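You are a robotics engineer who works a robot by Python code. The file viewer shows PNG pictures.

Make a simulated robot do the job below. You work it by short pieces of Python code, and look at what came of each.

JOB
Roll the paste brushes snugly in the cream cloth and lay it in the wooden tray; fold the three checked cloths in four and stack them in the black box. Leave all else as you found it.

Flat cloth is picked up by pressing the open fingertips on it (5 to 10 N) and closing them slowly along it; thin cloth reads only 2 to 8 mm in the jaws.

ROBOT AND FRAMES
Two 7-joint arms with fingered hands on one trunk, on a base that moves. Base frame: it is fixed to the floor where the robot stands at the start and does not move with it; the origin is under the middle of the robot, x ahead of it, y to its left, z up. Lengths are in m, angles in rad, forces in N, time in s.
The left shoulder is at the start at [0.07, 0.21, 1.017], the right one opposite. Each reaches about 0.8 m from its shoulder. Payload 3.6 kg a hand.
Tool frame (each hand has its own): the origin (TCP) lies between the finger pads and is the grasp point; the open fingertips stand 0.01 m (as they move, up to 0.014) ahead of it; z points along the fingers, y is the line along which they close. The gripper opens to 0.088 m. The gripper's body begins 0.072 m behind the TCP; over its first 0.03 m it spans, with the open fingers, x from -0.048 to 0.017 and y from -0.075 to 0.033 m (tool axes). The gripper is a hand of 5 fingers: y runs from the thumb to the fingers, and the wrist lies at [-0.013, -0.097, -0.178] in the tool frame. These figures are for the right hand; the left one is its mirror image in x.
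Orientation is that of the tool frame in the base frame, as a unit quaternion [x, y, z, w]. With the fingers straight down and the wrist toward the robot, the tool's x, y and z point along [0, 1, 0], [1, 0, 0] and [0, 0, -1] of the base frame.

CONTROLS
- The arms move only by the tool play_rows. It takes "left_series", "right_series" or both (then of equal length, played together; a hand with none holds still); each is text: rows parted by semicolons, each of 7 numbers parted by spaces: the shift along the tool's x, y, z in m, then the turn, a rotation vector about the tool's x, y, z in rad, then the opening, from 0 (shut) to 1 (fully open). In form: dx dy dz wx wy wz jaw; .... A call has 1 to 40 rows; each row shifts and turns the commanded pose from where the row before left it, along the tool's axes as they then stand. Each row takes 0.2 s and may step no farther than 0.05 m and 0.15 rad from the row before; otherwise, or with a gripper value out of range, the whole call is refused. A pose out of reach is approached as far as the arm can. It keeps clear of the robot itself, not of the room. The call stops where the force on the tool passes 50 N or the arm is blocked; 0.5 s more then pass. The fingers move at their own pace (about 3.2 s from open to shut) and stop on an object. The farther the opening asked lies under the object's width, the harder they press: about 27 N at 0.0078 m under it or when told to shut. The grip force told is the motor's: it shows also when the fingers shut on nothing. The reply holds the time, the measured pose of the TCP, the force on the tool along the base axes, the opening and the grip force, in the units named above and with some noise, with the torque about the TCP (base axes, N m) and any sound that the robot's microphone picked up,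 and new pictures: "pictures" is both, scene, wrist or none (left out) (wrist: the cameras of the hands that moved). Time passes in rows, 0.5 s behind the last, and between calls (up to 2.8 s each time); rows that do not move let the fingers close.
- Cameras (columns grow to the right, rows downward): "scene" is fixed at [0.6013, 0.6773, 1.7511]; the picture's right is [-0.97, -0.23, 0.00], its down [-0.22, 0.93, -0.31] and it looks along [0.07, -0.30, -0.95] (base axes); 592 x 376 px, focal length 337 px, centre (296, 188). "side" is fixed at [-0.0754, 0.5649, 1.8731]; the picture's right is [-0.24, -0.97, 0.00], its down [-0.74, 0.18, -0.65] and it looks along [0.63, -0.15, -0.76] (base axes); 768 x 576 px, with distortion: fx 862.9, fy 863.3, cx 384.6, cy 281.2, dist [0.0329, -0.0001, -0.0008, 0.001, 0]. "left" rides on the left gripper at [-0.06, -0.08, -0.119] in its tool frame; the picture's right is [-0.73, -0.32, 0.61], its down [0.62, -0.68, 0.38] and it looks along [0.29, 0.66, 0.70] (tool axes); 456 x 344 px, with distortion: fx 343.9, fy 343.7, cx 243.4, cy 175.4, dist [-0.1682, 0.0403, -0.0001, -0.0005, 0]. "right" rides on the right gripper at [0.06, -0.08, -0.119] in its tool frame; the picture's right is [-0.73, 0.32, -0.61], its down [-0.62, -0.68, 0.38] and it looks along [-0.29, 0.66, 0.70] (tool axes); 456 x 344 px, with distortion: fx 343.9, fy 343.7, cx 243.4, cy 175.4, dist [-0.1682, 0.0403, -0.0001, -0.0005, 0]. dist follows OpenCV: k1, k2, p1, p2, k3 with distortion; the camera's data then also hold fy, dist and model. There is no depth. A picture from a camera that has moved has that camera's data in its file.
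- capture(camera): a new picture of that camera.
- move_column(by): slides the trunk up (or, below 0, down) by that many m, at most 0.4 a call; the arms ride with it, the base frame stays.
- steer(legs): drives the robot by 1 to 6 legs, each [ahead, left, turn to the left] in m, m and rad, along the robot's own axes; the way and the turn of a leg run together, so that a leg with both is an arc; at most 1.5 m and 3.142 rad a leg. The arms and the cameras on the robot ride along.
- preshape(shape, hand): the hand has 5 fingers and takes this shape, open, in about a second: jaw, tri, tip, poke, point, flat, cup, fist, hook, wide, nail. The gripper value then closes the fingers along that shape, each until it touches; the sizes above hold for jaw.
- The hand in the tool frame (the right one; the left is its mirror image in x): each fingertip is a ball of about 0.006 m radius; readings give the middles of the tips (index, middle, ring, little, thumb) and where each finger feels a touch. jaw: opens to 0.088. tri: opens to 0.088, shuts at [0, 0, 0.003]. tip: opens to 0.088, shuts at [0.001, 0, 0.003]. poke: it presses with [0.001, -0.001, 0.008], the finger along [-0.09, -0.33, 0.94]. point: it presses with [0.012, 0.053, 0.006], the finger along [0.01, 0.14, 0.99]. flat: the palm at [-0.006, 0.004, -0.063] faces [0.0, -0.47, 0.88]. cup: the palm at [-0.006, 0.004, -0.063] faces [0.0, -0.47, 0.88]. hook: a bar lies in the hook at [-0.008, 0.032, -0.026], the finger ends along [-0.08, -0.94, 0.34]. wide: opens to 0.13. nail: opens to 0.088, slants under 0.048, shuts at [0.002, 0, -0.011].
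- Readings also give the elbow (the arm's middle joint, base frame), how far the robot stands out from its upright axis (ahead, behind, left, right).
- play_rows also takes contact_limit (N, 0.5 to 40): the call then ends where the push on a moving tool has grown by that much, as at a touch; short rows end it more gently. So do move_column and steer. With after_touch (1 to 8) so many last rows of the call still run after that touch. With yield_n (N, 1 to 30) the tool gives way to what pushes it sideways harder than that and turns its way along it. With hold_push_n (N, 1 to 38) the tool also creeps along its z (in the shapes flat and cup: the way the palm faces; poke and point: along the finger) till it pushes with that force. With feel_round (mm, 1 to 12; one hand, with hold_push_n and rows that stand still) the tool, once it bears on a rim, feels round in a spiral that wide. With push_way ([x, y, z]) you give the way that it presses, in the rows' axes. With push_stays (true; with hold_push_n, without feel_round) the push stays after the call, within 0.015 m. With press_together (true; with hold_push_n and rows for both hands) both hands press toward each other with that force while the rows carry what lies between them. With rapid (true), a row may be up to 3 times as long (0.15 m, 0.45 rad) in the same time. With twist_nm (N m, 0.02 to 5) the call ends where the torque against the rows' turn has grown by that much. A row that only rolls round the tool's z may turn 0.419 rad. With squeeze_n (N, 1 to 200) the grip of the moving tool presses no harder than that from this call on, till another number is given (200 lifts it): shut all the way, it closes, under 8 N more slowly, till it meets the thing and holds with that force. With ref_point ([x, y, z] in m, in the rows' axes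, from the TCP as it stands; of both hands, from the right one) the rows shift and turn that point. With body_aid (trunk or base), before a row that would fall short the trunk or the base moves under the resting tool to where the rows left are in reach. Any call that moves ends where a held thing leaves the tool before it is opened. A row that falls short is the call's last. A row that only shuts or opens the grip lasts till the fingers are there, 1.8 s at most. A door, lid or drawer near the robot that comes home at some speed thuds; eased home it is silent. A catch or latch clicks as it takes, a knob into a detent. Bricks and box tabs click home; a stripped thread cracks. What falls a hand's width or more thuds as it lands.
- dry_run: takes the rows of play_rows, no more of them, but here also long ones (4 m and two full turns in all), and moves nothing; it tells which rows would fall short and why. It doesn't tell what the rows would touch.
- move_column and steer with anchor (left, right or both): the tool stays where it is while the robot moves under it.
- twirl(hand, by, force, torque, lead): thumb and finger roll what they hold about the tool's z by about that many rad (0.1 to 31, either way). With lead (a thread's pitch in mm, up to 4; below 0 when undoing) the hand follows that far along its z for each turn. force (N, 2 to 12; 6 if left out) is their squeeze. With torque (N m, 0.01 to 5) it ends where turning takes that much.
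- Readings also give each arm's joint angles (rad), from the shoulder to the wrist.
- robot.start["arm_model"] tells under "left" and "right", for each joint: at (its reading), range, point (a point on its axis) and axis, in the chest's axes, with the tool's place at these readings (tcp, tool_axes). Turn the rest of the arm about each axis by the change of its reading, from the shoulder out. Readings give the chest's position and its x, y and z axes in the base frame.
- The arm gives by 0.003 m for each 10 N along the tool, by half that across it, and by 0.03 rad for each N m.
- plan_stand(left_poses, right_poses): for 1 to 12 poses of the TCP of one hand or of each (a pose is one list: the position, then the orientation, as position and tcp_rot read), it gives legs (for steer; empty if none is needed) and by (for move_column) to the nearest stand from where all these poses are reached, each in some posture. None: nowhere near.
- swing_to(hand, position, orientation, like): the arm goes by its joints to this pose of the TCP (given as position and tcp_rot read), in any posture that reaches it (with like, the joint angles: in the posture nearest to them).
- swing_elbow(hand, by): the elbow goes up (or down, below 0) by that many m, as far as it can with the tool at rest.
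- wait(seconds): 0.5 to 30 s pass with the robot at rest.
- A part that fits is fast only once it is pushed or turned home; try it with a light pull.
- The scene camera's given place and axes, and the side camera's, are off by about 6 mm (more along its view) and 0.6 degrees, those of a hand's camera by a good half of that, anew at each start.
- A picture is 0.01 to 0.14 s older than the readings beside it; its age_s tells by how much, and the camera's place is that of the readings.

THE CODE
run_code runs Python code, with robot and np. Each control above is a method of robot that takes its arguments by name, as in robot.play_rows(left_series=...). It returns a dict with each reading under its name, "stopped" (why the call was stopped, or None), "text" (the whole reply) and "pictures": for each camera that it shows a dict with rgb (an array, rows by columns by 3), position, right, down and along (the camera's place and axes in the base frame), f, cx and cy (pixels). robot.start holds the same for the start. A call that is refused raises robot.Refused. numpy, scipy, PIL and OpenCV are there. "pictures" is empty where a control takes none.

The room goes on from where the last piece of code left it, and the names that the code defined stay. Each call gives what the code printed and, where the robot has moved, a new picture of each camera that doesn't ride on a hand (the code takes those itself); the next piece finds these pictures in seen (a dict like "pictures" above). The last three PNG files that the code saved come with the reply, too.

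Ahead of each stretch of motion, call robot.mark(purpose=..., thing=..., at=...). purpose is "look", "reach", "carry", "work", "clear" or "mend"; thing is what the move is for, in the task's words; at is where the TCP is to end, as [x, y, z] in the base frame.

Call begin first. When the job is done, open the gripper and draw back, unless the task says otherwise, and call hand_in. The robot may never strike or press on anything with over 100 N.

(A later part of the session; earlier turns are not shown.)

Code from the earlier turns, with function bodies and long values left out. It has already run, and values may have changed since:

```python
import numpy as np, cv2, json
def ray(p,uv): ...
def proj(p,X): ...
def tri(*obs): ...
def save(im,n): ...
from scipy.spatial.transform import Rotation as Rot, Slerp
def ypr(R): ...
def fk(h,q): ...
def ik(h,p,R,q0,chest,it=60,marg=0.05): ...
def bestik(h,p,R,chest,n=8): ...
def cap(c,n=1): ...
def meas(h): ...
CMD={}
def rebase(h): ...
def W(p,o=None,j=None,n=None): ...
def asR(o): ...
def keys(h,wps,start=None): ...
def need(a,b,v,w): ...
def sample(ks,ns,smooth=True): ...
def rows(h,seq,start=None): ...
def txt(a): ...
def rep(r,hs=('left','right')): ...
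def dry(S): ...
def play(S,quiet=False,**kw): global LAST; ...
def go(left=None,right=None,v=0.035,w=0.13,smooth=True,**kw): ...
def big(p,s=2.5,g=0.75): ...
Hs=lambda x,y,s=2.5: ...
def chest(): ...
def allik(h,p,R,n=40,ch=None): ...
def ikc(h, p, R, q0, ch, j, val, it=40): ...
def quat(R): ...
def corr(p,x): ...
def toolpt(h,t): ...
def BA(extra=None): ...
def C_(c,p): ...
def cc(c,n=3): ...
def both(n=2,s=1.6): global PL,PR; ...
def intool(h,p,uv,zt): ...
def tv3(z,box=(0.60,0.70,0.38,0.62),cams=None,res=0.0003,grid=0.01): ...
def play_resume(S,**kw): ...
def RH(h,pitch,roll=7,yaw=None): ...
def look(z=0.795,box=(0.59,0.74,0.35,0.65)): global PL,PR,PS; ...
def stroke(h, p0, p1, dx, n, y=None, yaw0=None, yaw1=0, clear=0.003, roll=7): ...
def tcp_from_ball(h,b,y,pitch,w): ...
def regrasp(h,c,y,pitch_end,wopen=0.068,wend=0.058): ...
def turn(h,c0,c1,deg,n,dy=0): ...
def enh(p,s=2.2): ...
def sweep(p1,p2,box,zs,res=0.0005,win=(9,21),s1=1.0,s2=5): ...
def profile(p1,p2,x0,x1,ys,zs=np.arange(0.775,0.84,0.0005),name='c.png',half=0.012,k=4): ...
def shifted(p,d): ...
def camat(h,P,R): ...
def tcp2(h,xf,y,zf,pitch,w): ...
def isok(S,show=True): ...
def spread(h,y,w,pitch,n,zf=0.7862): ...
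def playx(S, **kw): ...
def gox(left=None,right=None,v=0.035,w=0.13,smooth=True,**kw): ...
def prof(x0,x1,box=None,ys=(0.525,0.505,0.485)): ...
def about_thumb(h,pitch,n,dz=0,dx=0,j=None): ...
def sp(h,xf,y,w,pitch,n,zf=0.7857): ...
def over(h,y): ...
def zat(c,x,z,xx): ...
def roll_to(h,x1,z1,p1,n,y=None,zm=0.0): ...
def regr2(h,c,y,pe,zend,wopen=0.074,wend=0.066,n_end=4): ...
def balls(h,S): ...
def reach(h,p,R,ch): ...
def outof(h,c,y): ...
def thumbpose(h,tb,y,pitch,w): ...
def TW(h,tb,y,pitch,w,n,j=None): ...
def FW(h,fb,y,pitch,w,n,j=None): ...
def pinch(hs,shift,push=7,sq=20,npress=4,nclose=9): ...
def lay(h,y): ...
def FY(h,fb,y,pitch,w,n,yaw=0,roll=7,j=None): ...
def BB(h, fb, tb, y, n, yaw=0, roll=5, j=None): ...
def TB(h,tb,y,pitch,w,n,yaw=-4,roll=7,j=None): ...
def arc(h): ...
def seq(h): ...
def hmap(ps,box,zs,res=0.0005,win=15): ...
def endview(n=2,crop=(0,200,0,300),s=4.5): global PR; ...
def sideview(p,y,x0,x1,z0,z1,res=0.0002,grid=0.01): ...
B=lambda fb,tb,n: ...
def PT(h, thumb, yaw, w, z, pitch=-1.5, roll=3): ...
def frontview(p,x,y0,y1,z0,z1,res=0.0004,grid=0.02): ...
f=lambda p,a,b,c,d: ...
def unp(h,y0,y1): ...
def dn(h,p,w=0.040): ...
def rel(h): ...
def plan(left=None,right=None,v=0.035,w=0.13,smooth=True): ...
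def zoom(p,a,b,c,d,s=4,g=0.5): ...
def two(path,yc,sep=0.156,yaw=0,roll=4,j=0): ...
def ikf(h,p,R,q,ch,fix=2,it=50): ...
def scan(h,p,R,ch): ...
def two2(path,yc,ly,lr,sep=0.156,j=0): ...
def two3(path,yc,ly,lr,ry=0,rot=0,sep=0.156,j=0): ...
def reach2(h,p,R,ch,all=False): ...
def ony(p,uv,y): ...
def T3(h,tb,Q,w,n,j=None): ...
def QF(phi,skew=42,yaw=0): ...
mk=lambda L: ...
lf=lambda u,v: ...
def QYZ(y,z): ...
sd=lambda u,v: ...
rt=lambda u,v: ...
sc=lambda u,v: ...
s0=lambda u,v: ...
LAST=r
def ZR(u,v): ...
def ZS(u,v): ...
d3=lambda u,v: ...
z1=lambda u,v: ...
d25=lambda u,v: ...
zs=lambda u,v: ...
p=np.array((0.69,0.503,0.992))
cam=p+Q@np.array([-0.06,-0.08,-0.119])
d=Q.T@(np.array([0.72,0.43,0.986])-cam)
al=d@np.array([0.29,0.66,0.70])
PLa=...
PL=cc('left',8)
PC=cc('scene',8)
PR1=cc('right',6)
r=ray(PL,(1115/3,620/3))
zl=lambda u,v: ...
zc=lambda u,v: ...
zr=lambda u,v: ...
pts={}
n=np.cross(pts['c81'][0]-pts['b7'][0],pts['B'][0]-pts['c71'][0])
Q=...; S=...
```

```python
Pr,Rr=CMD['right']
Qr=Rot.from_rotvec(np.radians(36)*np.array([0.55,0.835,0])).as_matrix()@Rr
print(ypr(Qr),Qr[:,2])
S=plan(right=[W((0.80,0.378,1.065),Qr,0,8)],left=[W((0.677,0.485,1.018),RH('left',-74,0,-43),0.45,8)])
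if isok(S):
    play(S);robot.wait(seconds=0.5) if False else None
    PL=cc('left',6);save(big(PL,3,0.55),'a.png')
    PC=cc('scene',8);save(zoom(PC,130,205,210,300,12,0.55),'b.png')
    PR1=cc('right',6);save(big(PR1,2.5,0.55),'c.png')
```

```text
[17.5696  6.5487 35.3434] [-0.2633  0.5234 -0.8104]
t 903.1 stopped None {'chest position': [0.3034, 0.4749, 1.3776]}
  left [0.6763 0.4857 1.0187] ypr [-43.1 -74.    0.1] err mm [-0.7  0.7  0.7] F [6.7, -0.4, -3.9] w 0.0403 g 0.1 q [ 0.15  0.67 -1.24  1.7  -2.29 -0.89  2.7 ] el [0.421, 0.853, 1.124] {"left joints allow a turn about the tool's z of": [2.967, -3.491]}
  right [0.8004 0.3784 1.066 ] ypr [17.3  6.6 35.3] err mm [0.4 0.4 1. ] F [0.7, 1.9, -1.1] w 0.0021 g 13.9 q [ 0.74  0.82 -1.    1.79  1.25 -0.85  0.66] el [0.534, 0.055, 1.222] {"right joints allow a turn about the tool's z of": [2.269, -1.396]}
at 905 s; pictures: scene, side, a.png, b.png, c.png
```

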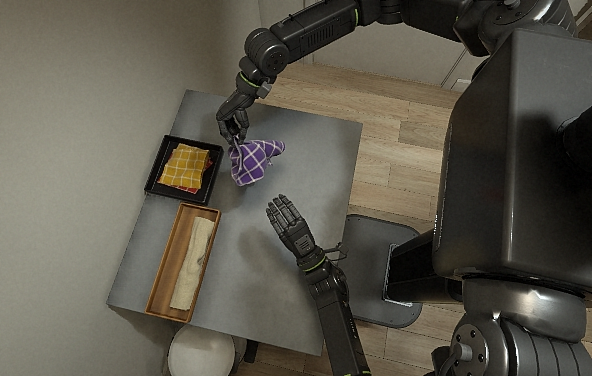

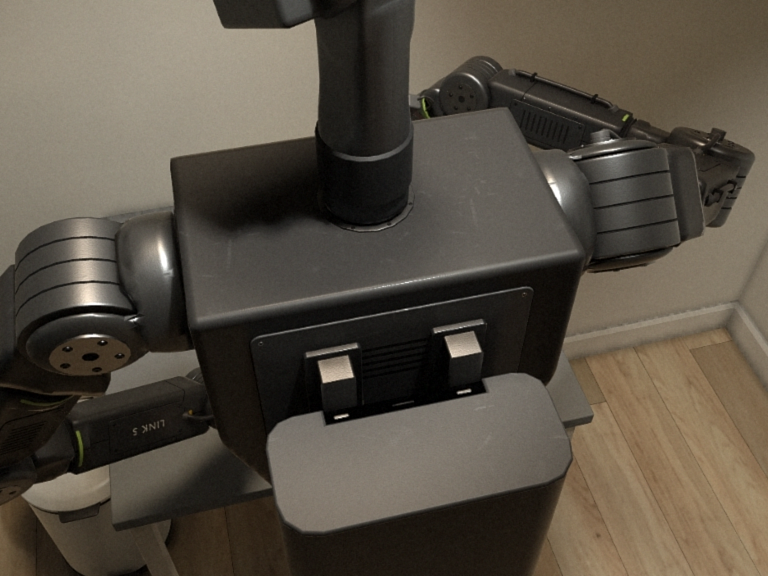

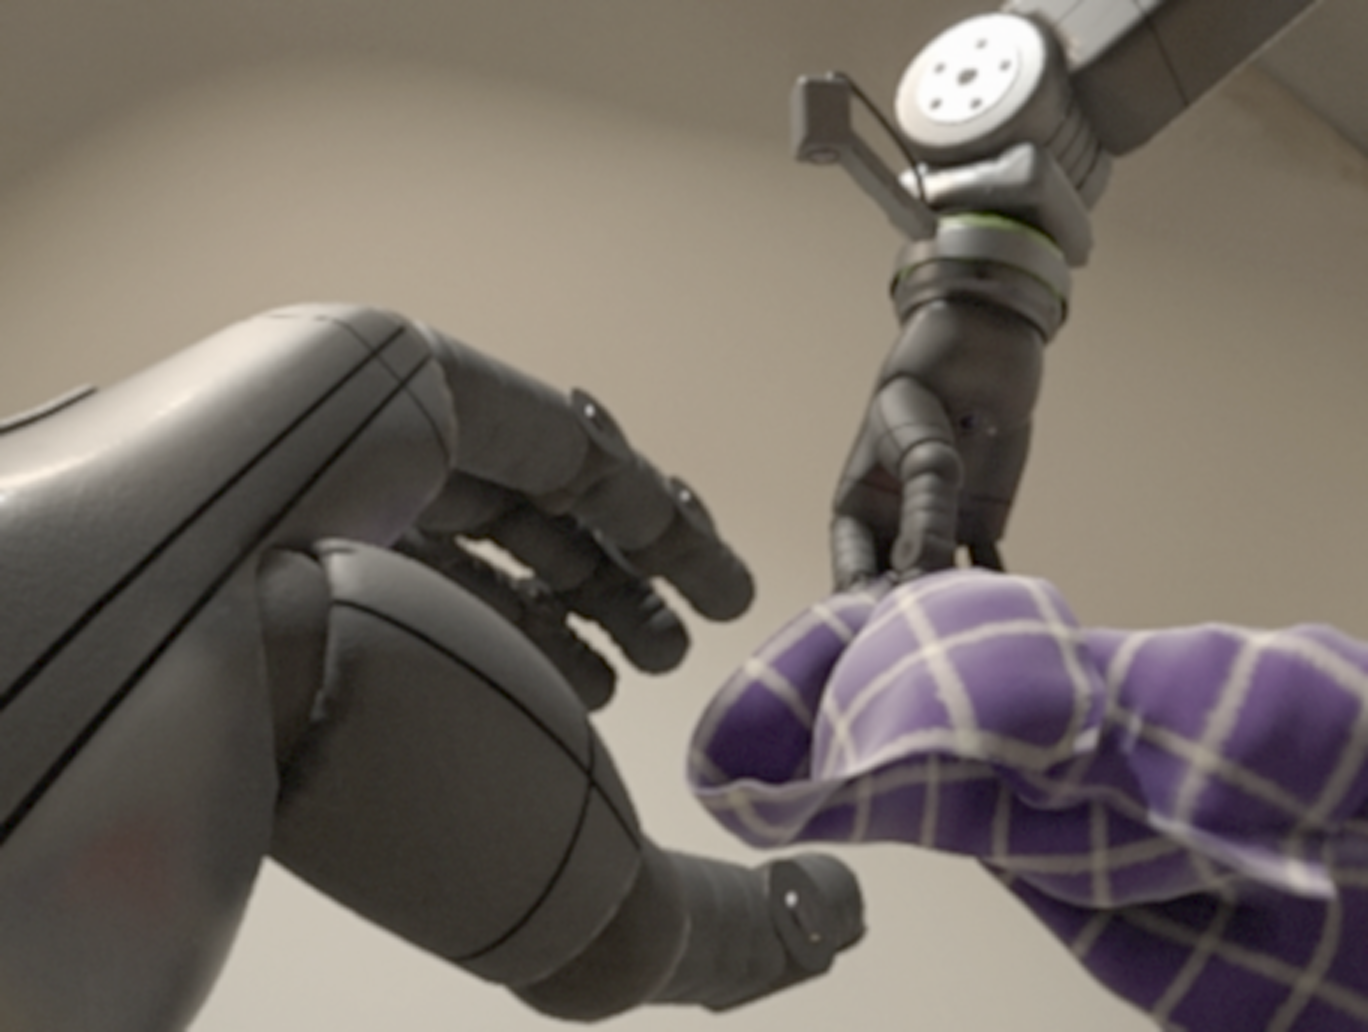

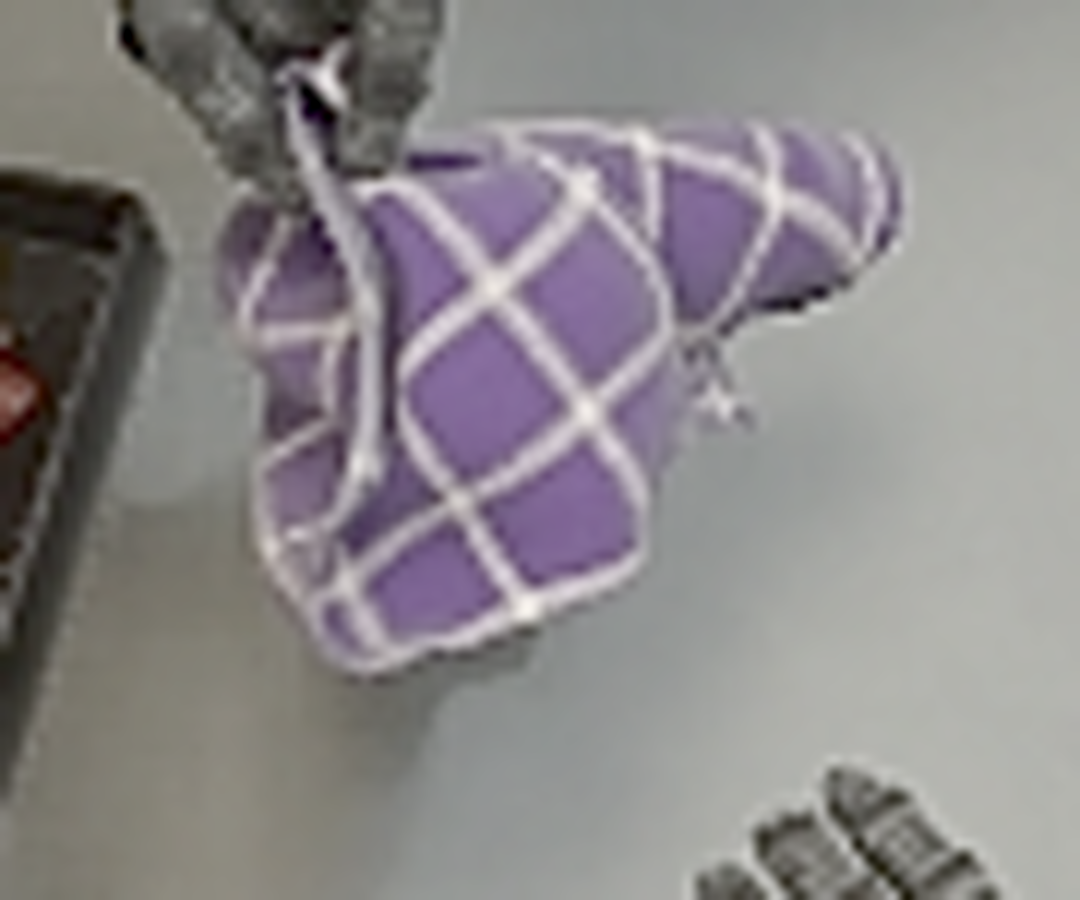

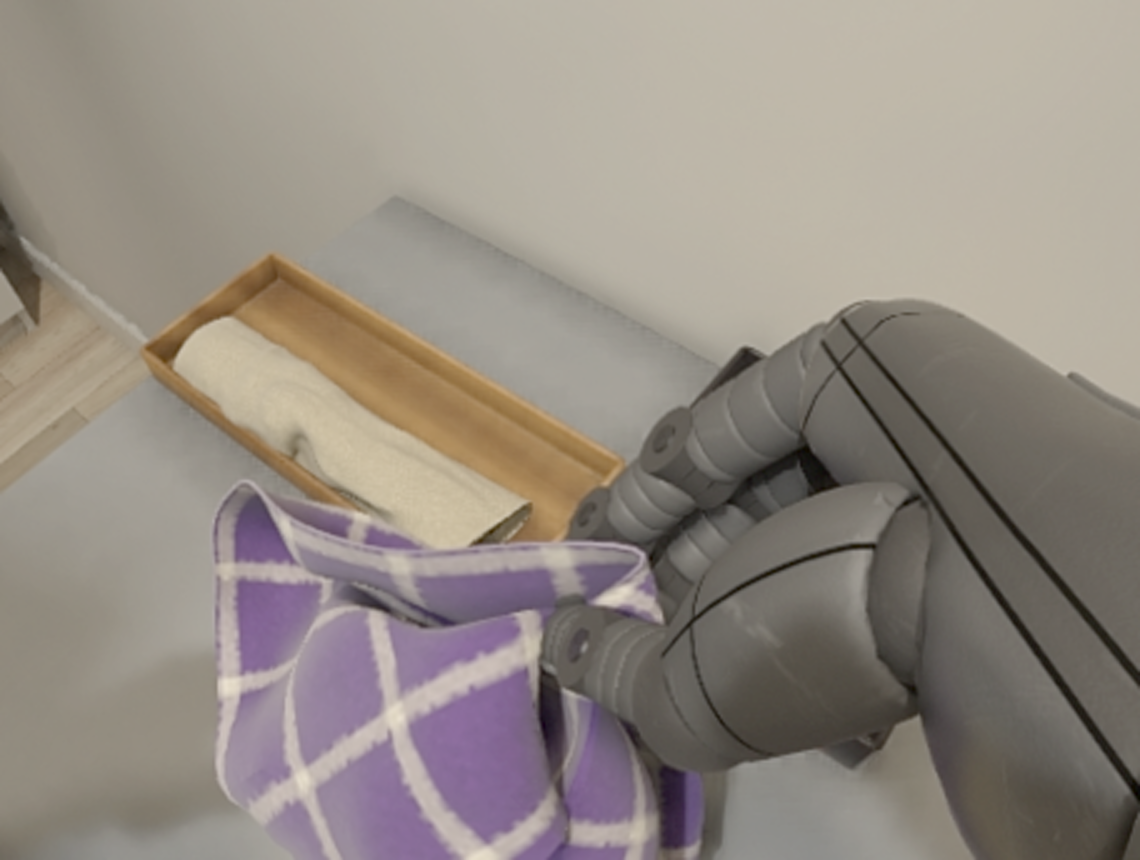

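```python
PL=cc('left',8);PC=cc('scene',8);PR1=cc('right',6)
save(zoom(PL,180,310,260,456,6,0.55),'a.png')
save(zoom(PC,130,205,210,300,12,0.55),'b.png')
zc=lambda u,v:(210+u/12,130+v/12)
pts={}
pts['c71']=tri((PL,d3(930,648)),(PC,zc(588,412)),(PR1,d25(298,782)))
pts['c72']=tri((PC,zc(492,290)),(PR1,d25(395,718)))
pts['c81']=tri((PL,d3(1062,630)),(PC,zc(668,325)))
pts['b7']=tri((PL,d3(962,745)),(PC,zc(640,520)),(PR1,d25(258,812)))
pts['b6']=tri((PC,zc(525,607)),(PR1,d25(228,687)))
for k,v in pts.items():print(k,v)
for nm,uv in [('B',(1095,748)),('b8',(1040,762))]:
    r=ray(PL,d3(*uv))
    for t in (0.19,0.2,0.21,0.22):
        X=PL['position']+t*r;print(nm,X,(proj(PC,X)-[210,130])*12,np.linalg.norm(X-pts['b7'][0]),np.linalg.norm(X-pts['c81'][0]))
```

```text
c71 (array([0.7487, 0.4099, 1.0385]), np.float64(0.0008264957674262206))
c72 (array([0.7682, 0.3975, 1.0587]), np.float64(0.0005754423224533848))
c81 (array([0.7411, 0.3826, 1.0251]), np.float64(0.0010890358605326457))
b7 (array([0.7384, 0.4215, 1.0135]), np.float64(0.0015924681651954126))
b6 (array([0.7532, 0.4453, 1.0235]), np.float64(0.0005548759514871766))
B [0.6974 0.4228 0.9934] [848.5428 613.4291] 0.04568526803808251 0.06727597307668669
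B [0.7056 0.4172 0.9943] [814.6665 577.2466] 0.038231519102732835 0.05832315385574843
B [0.7139 0.4116 0.9952] [780.9136 541.196 ] 0.03218935212292736 0.049770714259969547
B [0.7221 0.406  0.996 ] [747.2834 505.2765] 0.028472086809452395 0.04186475510753381
b8 [0.7021 0.4308 0.9967] [814.6245 640.1031] 0.04101785905275605 0.0681262706398246
b8 [0.7106 0.4256 0.9978] [778.7825 605.0329] 0.032181845909208015 0.05935302909640522
b8 [0.7191 0.4204 0.9988] [743.0473 570.0673] 0.024266801416261388 0.05103308117825965
b8 [0.7276 0.4153 0.9998] [707.4185 535.2057] 0.018495515559954382 0.04342774097480713
at 905 s; pictures: a.png, b.png
```

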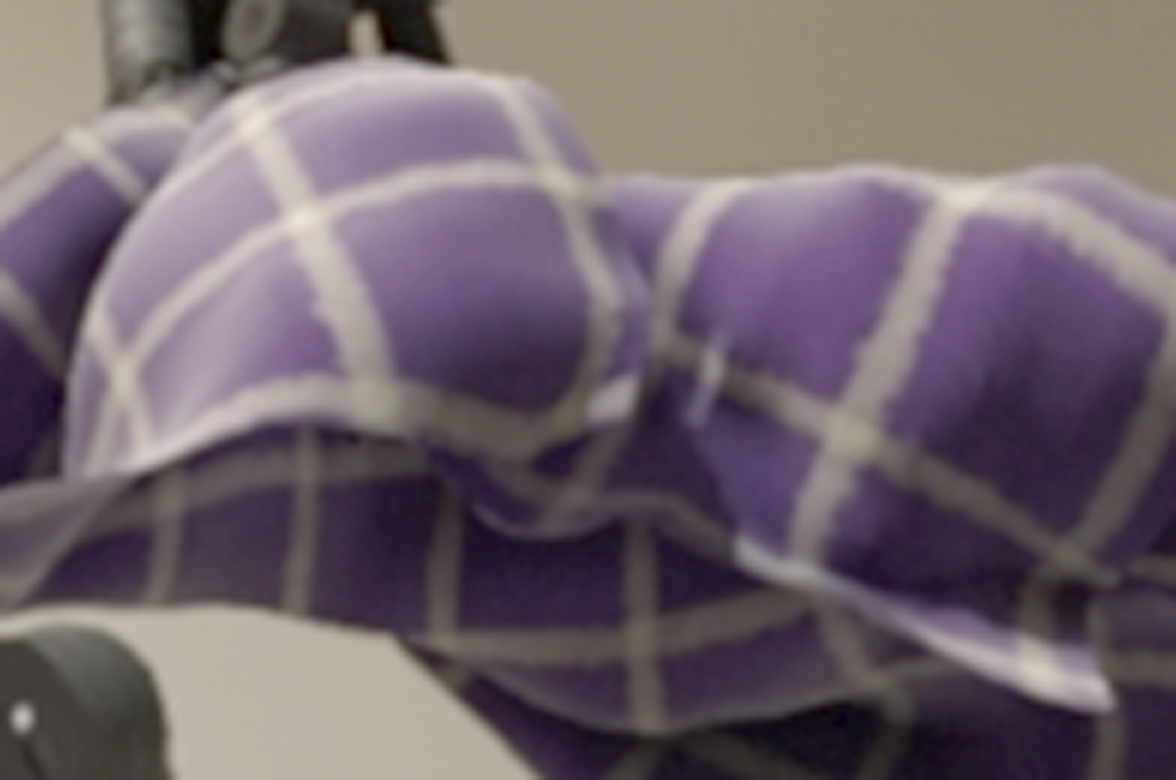

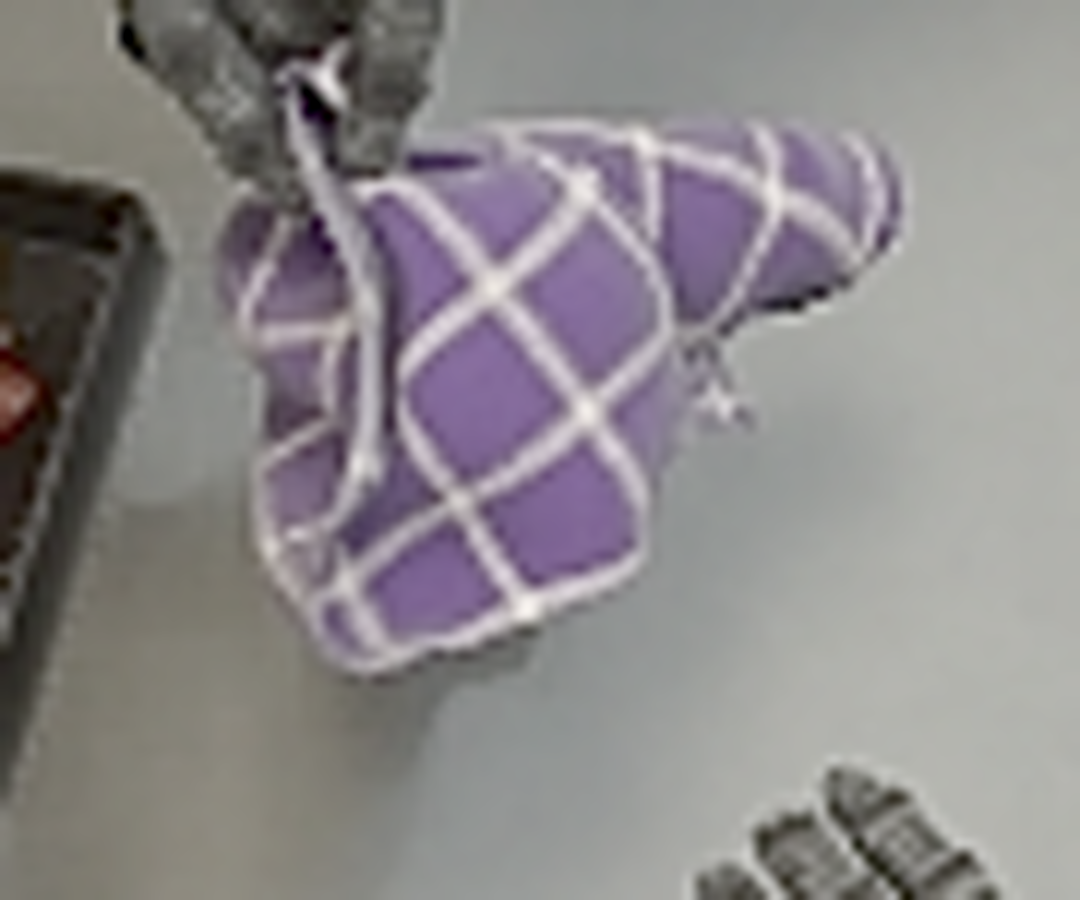

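```python
zl=lambda u,v:(260+u/6,180+v/6)
pts={}
pts['Cx']=tri((PL,zl(1035,660)),(PC,zc(718,403)))
pts['C']=tri((PL,zl(1110,705)),(PC,zc(748,420)))
pts['h1']=tri((PL,zl(800,565)),(PC,zc(680,420)))
pts['d11']=tri((PL,zl(965,195)),(PC,zc(775,195)))
pts['d12']=tri((PL,zl(720,195)),(PC,zc(645,140)))
pts['d10']=tri((PL,zl(852,440)),(PC,zc(725,320)))
for k,v in pts.items():print(k,v)
save(zoom(PL,230,344,330,456,9,0.45),'a.png')
save(zoom(PC,140,175,255,295,26,0.55),'b.png')
```

```text
Cx (array([0.7407, 0.3686, 0.9515]), np.float64(0.0006071835655403257))
C (array([0.735 , 0.3682, 0.9437]), np.float64(0.00037037905722841753))
h1 (array([0.7439, 0.3837, 0.9746]), np.float64(0.0004033654300624857))
d11 (array([0.7329, 0.3403, 0.9987]), np.float64(3.8068605528020726e-05))
d12 (array([0.759 , 0.3457, 1.0191]), np.float64(0.0026712181337662845))
d10 (array([0.7407, 0.3661, 0.9834]), np.float64(0.0034860219463341722))
at 905 s; pictures: a.png, b.png
```

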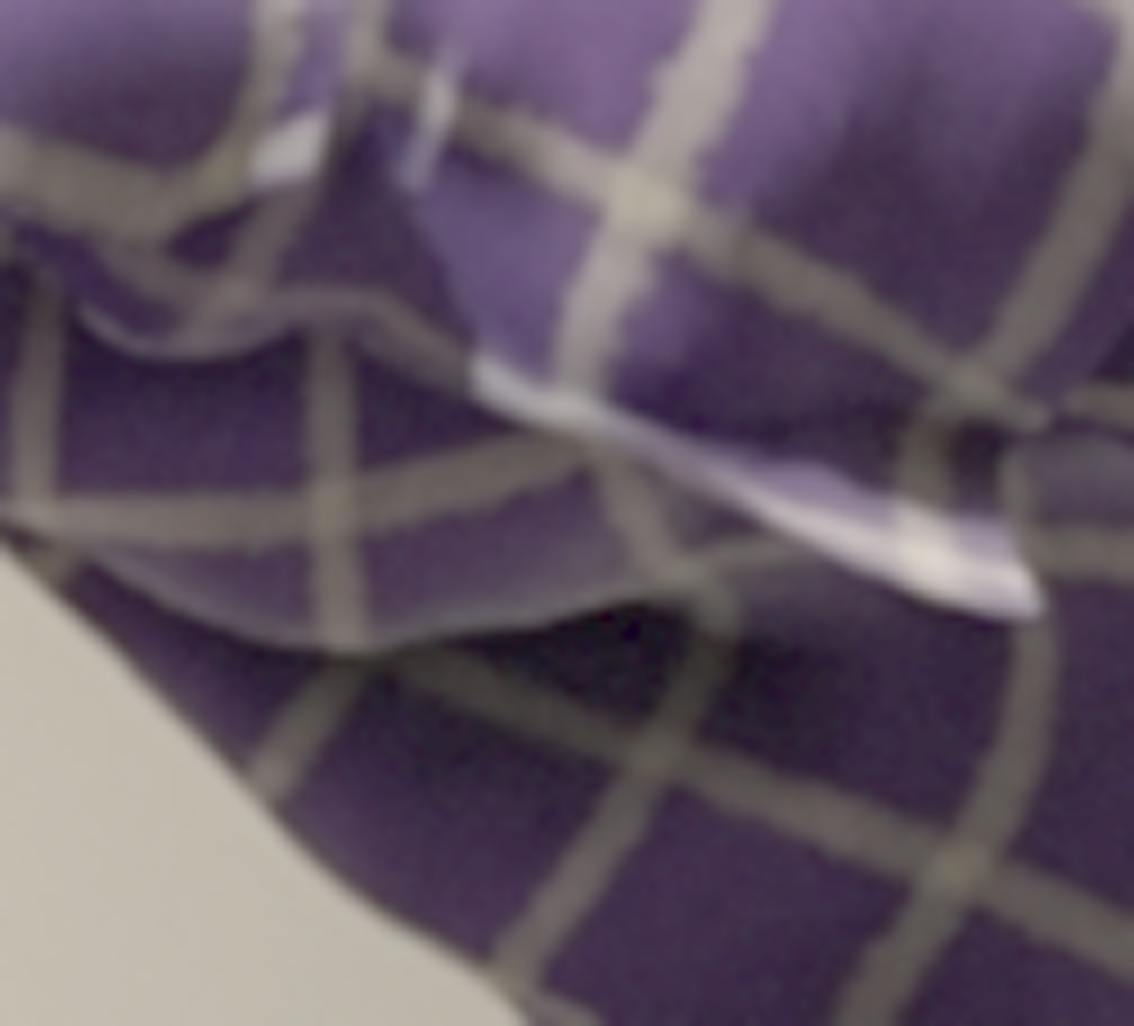

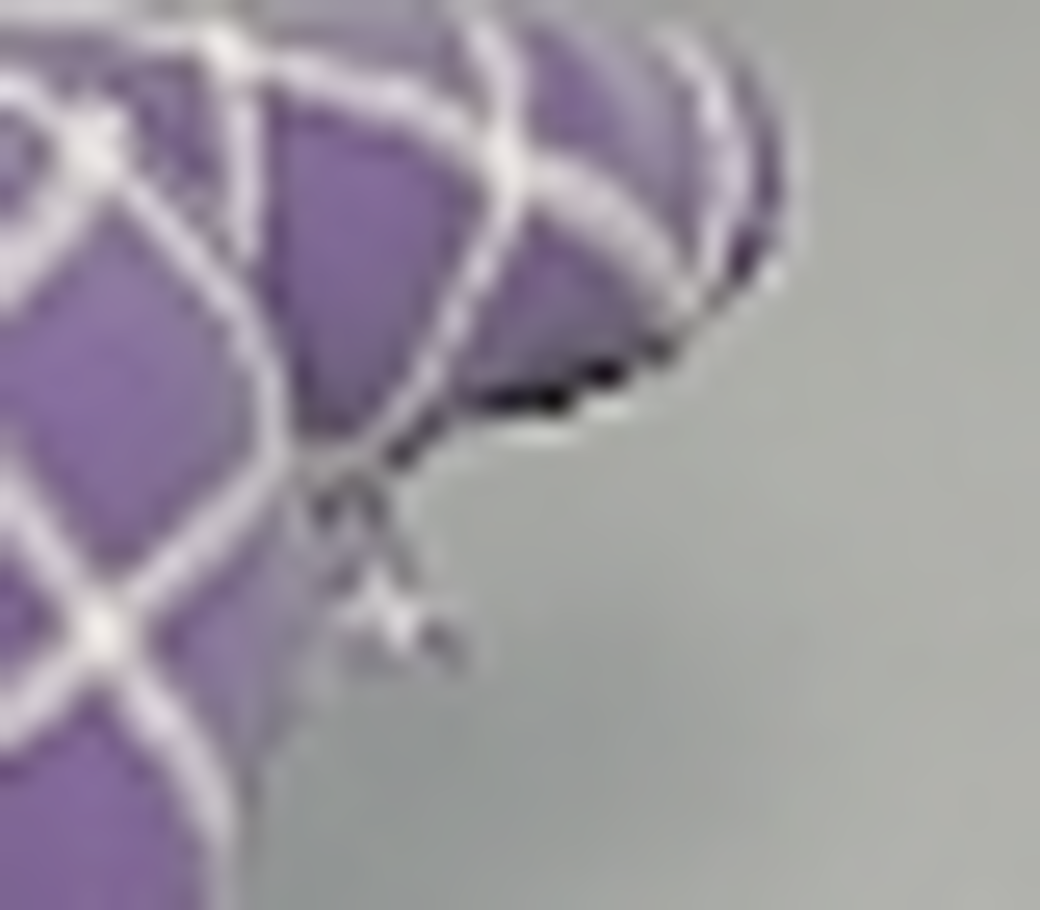

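```python
QC=QYZ([0.60,0.77,-0.2],[0.76,-0.62,-0.2]);print(QC.round(2))
G=np.array([0.748,0.367,0.957])
robot.mark(purpose='reach',thing='purple checked cloth free corner',at=G.tolist())
S=plan(left=[W(G-0.055*QC[:,2],QC,0.34,14)])
print(len(S['left']),[np.round(s[0],3) for s in S['left']][::3])
if isok(S):
    PLb=PL;play(S)
    PL=cc('left',6);save(big(PL,3,0.5),'a.png')
    PC=cc('scene',8);save(zoom(PC,130,205,210,300,12,0.55),'b.png')
```

```text
[[-0.28  0.6   0.75]
 [-0.03  0.77 -0.63]
 [-0.96 -0.2  -0.2 ]]
14 [array([0.679, 0.479, 1.014]), array([0.686, 0.461, 1.004]), array([0.692, 0.443, 0.993]), array([0.698, 0.426, 0.982]), array([0.705, 0.408, 0.971])]
DRY: left hand would fall short: row 10, 11, 12, 13, 14 (row 10: joint 7 at its end (1 is at the shoulder); short by 0.005 m and 0.087 rad; another posture of the arm reaches the last pose; with body_aid the robot looks for a place from which the rows are in reach)
at 905 s; pictures: scene, side
```

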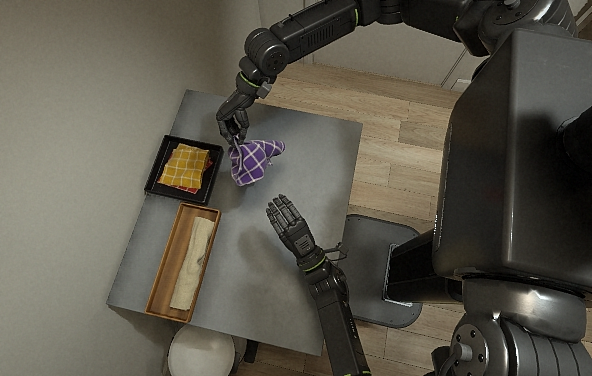

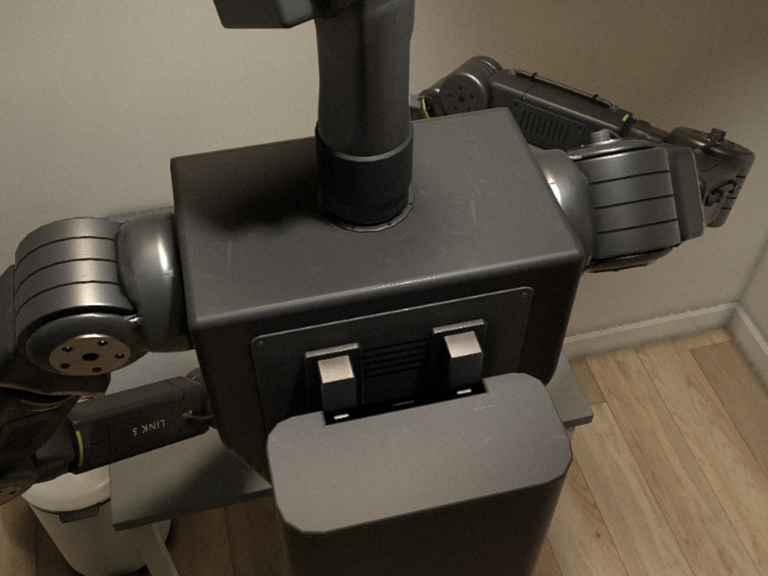

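```python
ch=np.array(LAST['chest position']);q0=np.array(LAST['left_joint angles'])
pre=G-0.055*QC[:,2]
for f3 in (-1.0,-1.2,-1.4,-1.6):
    for seed in ([0.5,0.7,f3,1.6,0.5,-0.6,1.2],[0.5,0.7,f3,1.6,-2.5,0.6,-2],[0.5,0.7,f3,1.6,-1.5,0.6,2.9]):
        q,e,m,el=ikf('left',pre,QC,seed,ch)
        if e<1e-3:print(f3,q.round(2),round(m,2),el.round(2))
q,e,m,el=ikf('left',pre,QC,[0.5,0.7,-1.3,1.6,0.5,-0.6,1.2],ch)
for t in np.linspace(0,1,9):
    x,Rx,_,_=fk('left',q0+(q-q0)*t);print(round(t,2),(x+ch).round(3),Rx[:,1].round(2),Rx[:,2].round(2))
```

```text
-1.0 [-0.09  0.07 -1.    1.57 -1.34 -0.96  3.12] -0.12 [0.36 0.68 1.07]
-1.0 [-0.09  0.07 -1.    1.57 -4.48  0.96 -0.02] -1.62 [0.36 0.68 1.07]
-1.0 [-0.09  0.07 -1.    1.57 -4.48  0.96  6.26] -3.26 [0.36 0.68 1.07]
-1.2 [ 0.06  0.15 -1.2   1.57 -1.2  -1.13  3.18] -0.18 [0.4  0.7  1.07]
-1.2 [ 0.06  0.15 -1.2   1.57 -4.34  1.13  0.04] -1.48 [0.4  0.7  1.07]
-1.2 [ 0.06  0.15 -1.2   1.57 -1.2  -1.13  3.18] -0.18 [0.4  0.7  1.07]
-1.4 [ 0.22  0.19 -1.4   1.57 -1.06 -1.29  3.26] -0.26 [0.45 0.72 1.08]
-1.4 [ 0.22  0.19 -1.4   1.57 -4.2   1.29  0.12] -1.34 [0.45 0.72 1.08]
-1.4 [ 0.22  0.19 -1.4   1.57 -1.06 -1.29  3.26] -0.26 [0.45 0.72 1.08]
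-1.6 [ 0.39  0.21 -1.6   1.57 -0.92 -1.43  3.35] -0.35 [0.49 0.72 1.09]
-1.6 [ 0.39  0.21 -1.6   1.57 -4.06  1.43  0.21] -1.2 [0.49 0.72 1.09]
-1.6 [ 0.39  0.21 -1.6   1.57 -0.92 -1.43  3.35] -0.35 [0.49 0.72 1.09]
0.0 [0.676 0.487 1.02 ] [ 0.2  -0.19  0.96] [ 0.71 -0.65 -0.27]
0.12 [0.687 0.478 1.023] [ 0.34 -0.01  0.94] [ 0.7  -0.67 -0.26]
0.25 [0.696 0.469 1.023] [0.47 0.17 0.87] [ 0.69 -0.68 -0.24]
0.38 [0.704 0.461 1.019] [0.57 0.34 0.75] [ 0.69 -0.69 -0.22]
0.5 [0.711 0.452 1.013] [0.64 0.48 0.59] [ 0.7  -0.69 -0.2 ]
0.62 [0.714 0.442 1.004] [0.69 0.6  0.41] [ 0.71 -0.68 -0.19]
0.75 [0.715 0.431 0.993] [0.69 0.69 0.21] [ 0.72 -0.67 -0.18]
0.88 [0.713 0.417 0.981] [0.66 0.75 0.  ] [ 0.74 -0.65 -0.18]
1.0 [0.707 0.402 0.968] [ 0.6   0.77 -0.2 ] [ 0.75 -0.63 -0.2 ]
at 905 s; pictures: none, as the robot has not moved
```

```python
res=[]
for hd in (-40,-48,-56):
    for dn in (12,20,28):
        for up in (-12,0,12):
            z=np.array([np.cos(np.radians(hd))*np.cos(np.radians(dn)),np.sin(np.radians(hd))*np.cos(np.radians(dn)),-np.sin(np.radians(dn))])
            y=np.array([-np.sin(np.radians(hd)),np.cos(np.radians(hd)),np.tan(np.radians(up))])
            Q=QYZ(y,z)
            q,e,m,el=ikf('left',G,Q,[0.2,0.3,-1.1,1.6,-1.2,-1,2.7],ch)
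            S=plan(left=[W(G-0.055*Q[:,2],Q,0.34,14),W(G,Q,0.34,4)])
            print(hd,dn,up,q.round(2),round(m,2),isok(S,False))
```

```text
-40 12 -12 [ 0.11  0.01 -1.1   1.37 -1.22 -0.98  3.19] -0.19 False
-40 12 0 [ 0.11 -0.03 -1.1   1.27 -1.43 -1.02  3.18] -0.18 False
-40 12 12 [ 0.11 -0.06 -1.1   1.15 -1.63 -1.07  3.19] -0.19 False
-40 20 -12 [ 0.13  0.02 -1.1   1.46 -1.02 -1.02  2.95] 0.05 True
-40 20 0 [ 0.11 -0.02 -1.1   1.37 -1.24 -1.05  2.93] 0.07 True
-40 20 12 [ 0.11 -0.05 -1.1   1.25 -1.46 -1.08  2.95] 0.06 True
-40 28 -12 [ 0.16  0.03 -1.1   1.52 -0.84 -1.09  2.74] 0.27 True
-40 28 0 [ 0.13 -0.02 -1.1   1.43 -1.06 -1.11  2.71] 0.3 True
-40 28 12 [ 0.11 -0.06 -1.1   1.32 -1.3  -1.13  2.72] 0.28 True
-48 12 -12 [ 0.13  0.09 -1.1   1.43 -1.17 -0.84  3.14] -0.14 False
-48 12 0 [ 0.12  0.05 -1.1   1.34 -1.41 -0.87  3.17] -0.16 False
-48 12 12 [ 0.12  0.02 -1.1   1.23 -1.64 -0.92  3.21] -0.21 False
-48 20 -12 [ 0.15  0.1  -1.1   1.51 -0.94 -0.89  2.88] 0.13 True
-48 20 0 [ 0.12  0.07 -1.1   1.44 -1.18 -0.9   2.88] 0.12 True
-48 20 12 [ 0.11  0.03 -1.1   1.33 -1.44 -0.93  2.93] 0.07 True
-48 28 -12 [ 0.18  0.1  -1.1   1.57 -0.74 -0.97  2.65] 0.36 True
-48 28 0 [ 0.14  0.06 -1.1   1.5  -0.99 -0.98  2.64] 0.37 True
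-48 28 12 [ 0.11  0.02 -1.1   1.4  -1.26 -0.98  2.68] 0.32 True
-56 12 -12 [ 0.15  0.16 -1.1   1.47 -1.11 -0.69  3.1 ] -0.1 False
-56 12 0 [ 0.14  0.13 -1.1   1.39 -1.39 -0.72  3.17] -0.17 False
-56 12 12 [ 0.13  0.1  -1.1   1.29 -1.67 -0.77  3.26] -0.26 False
-56 20 -12 [ 0.17  0.17 -1.1   1.55 -0.84 -0.75  2.8 ] 0.2 True
-56 20 0 [ 0.15  0.14 -1.1   1.48 -1.12 -0.76  2.84] 0.16 True
-56 20 12 [ 0.13  0.11 -1.1   1.39 -1.43 -0.78  2.94] 0.06 True
-56 28 -12 [ 0.21  0.17 -1.1   1.61 -0.63 -0.85  2.55] 0.45 True
-56 28 0 [ 0.16  0.13 -1.1   1.55 -0.9  -0.85  2.57] 0.44 True
-56 28 12 [ 0.13  0.1  -1.1   1.46 -1.21 -0.84  2.65] 0.35 True
at 905 s; pictures: scene, side
```

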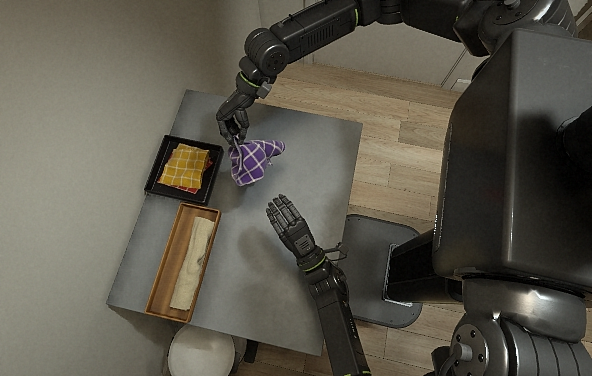

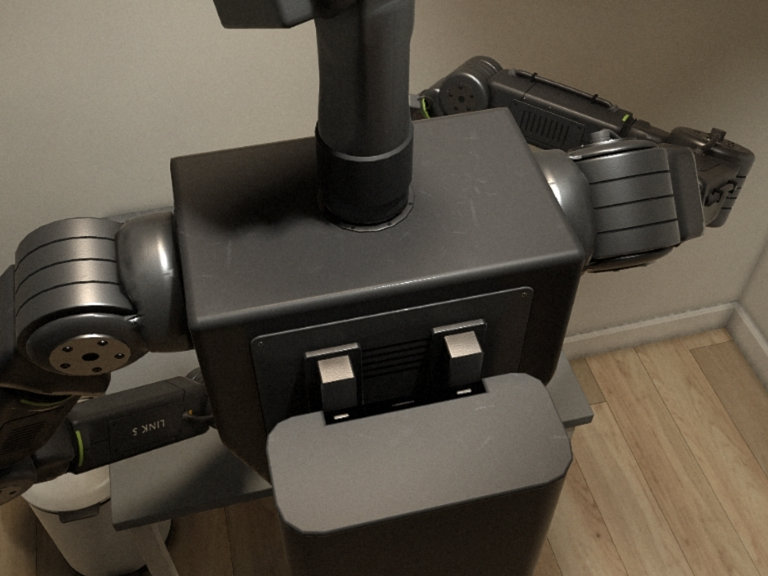

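```python
def QH(hd,dn,up):
    z=np.array([np.cos(np.radians(hd))*np.cos(np.radians(dn)),np.sin(np.radians(hd))*np.cos(np.radians(dn)),-np.sin(np.radians(dn))])
    y=np.array([-np.sin(np.radians(hd)),np.cos(np.radians(hd)),np.tan(np.radians(up))]);y-=z*(y@z)
    return QYZ(y,z)
QC=QH(-47,21,-14);print(QC.round(2))
S=plan(left=[W(G-0.05*np.array([0.7,-0.7,-0.12]),QC,0.34,14)])
if isok(S):
    PLb=PL;play(S)
    PL=cc('left',6);save(big(PL,3,0.5),'a.png')
    PC=cc('scene',8);save(zoom(PC,130,205,210,300,12,0.55),'b.png')
```

```text
[[-0.4   0.66  0.64]
 [ 0.1   0.72 -0.68]
 [-0.91 -0.21 -0.36]]
t 908.3 stopped None {'chest position': [0.3031, 0.4738, 1.3766]}
  left [0.7118 0.4015 0.9642] ypr [ 47.7  12.5 -68.3] err mm [-1.2 -0.5  1.2] F [5.7, -0.1, -3.4] w 0.0307 g 0.0 q [-0.16  0.05 -0.86  1.7  -1.07 -0.83  2.68] el [0.342, 0.679, 1.07] {"left joints allow a turn about the tool's z of": [5.76, -0.873]}
at 908 s; pictures: scene, side, a.png, b.png
```

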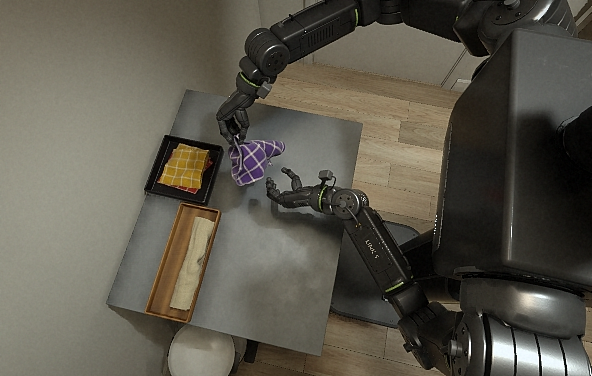

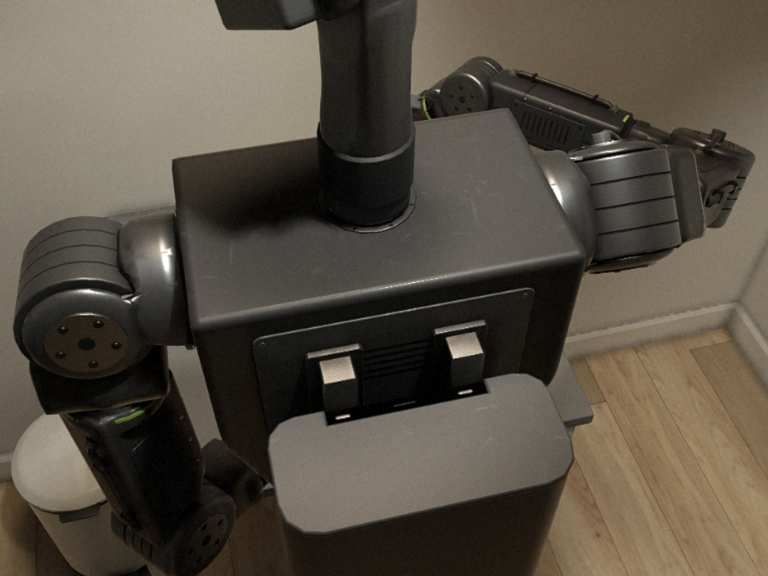

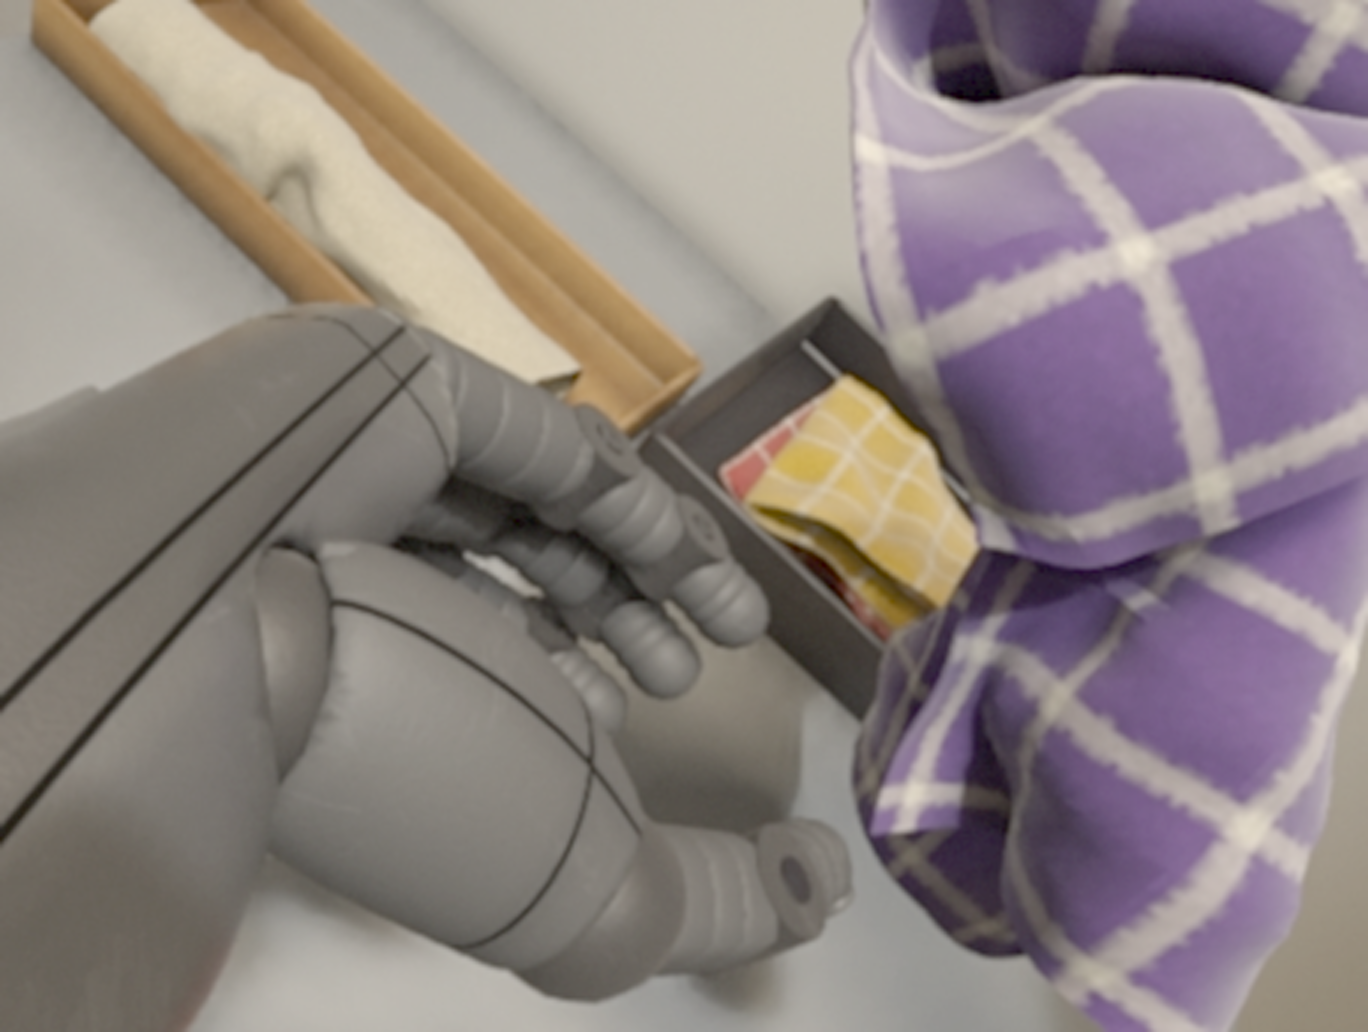

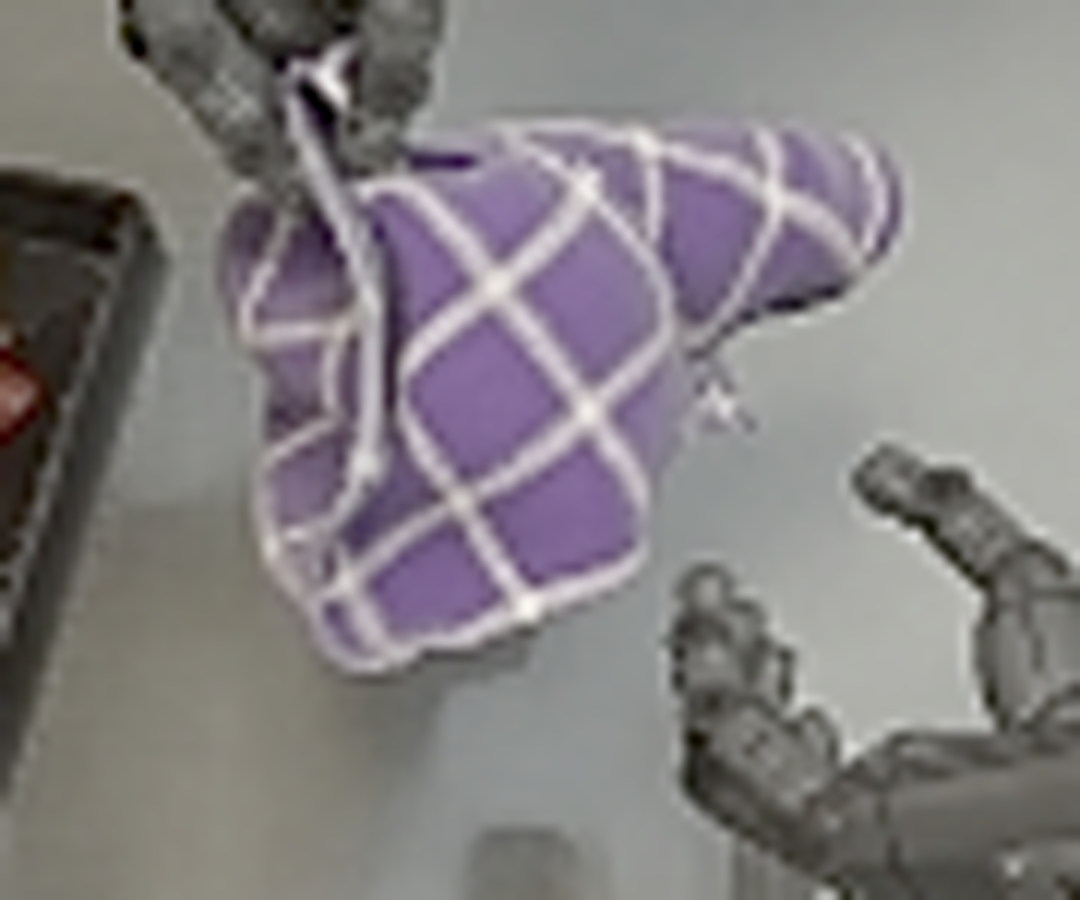

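```python
z9=lambda u,v:(330+u/9,230+v/9)
pts={}
pts['C']=tri((PL,d3(872,833)),(PLb,z9(1038,612)))
pts['Cx']=tri((PL,d3(915,793)),(PLb,z9(930,545)))
pts['h1']=tri((PL,d3(975,645)),(PLb,z9(575,410)))
pts['d10']=tri((PL,d3(1058,705)),(PLb,z9(650,205)))
pts['d00']=tri((PL,d3(1012,800)),(PLb,z9(965,395)))
pts['d11']=tri((PL,d3(1250,830)),(PLb,zl(965,195)))
pts['B']=tri((PL,d3(980,545)),(PLb,z9(325,165)))
P,R=meas('left')
for k,v in pts.items():print(k,v,(R.T@(v[0]-P)).round(4))
save(zoom(PL,170,344,260,400,6,0.5),'a.png')
```

```text
C (array([0.7366, 0.3662, 0.943 ]), np.float64(0.00019545441603295097)) [ 0.0056 -0.0047  0.0475]
Cx (array([0.7433, 0.3655, 0.9506]), np.float64(2.2991213671990546e-05)) [-0.0042 -0.0024  0.0495]
h1 (array([0.7553, 0.377 , 0.9736]), np.float64(0.0005433587547237628)) [-0.0287  0.0088  0.0409]
d10 (array([0.7476, 0.364 , 0.9829]), np.float64(0.0003993401799269774)) [-0.0354 -0.0076  0.0416]
d00 (array([0.75  , 0.3504, 0.9577]), np.float64(0.0017320527399017512)) [-0.0148 -0.0104  0.0616]
d11 (array([0.7365, 0.3361, 0.999 ]), np.float64(0.0004964301631494042)) [-0.0482 -0.0385  0.0479]
B (array([0.7402, 0.3929, 0.9982]), np.float64(0.0002729792874940902)) [-0.0433  0.0051  0.0116]
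at 908 s; pictures: a.png
```

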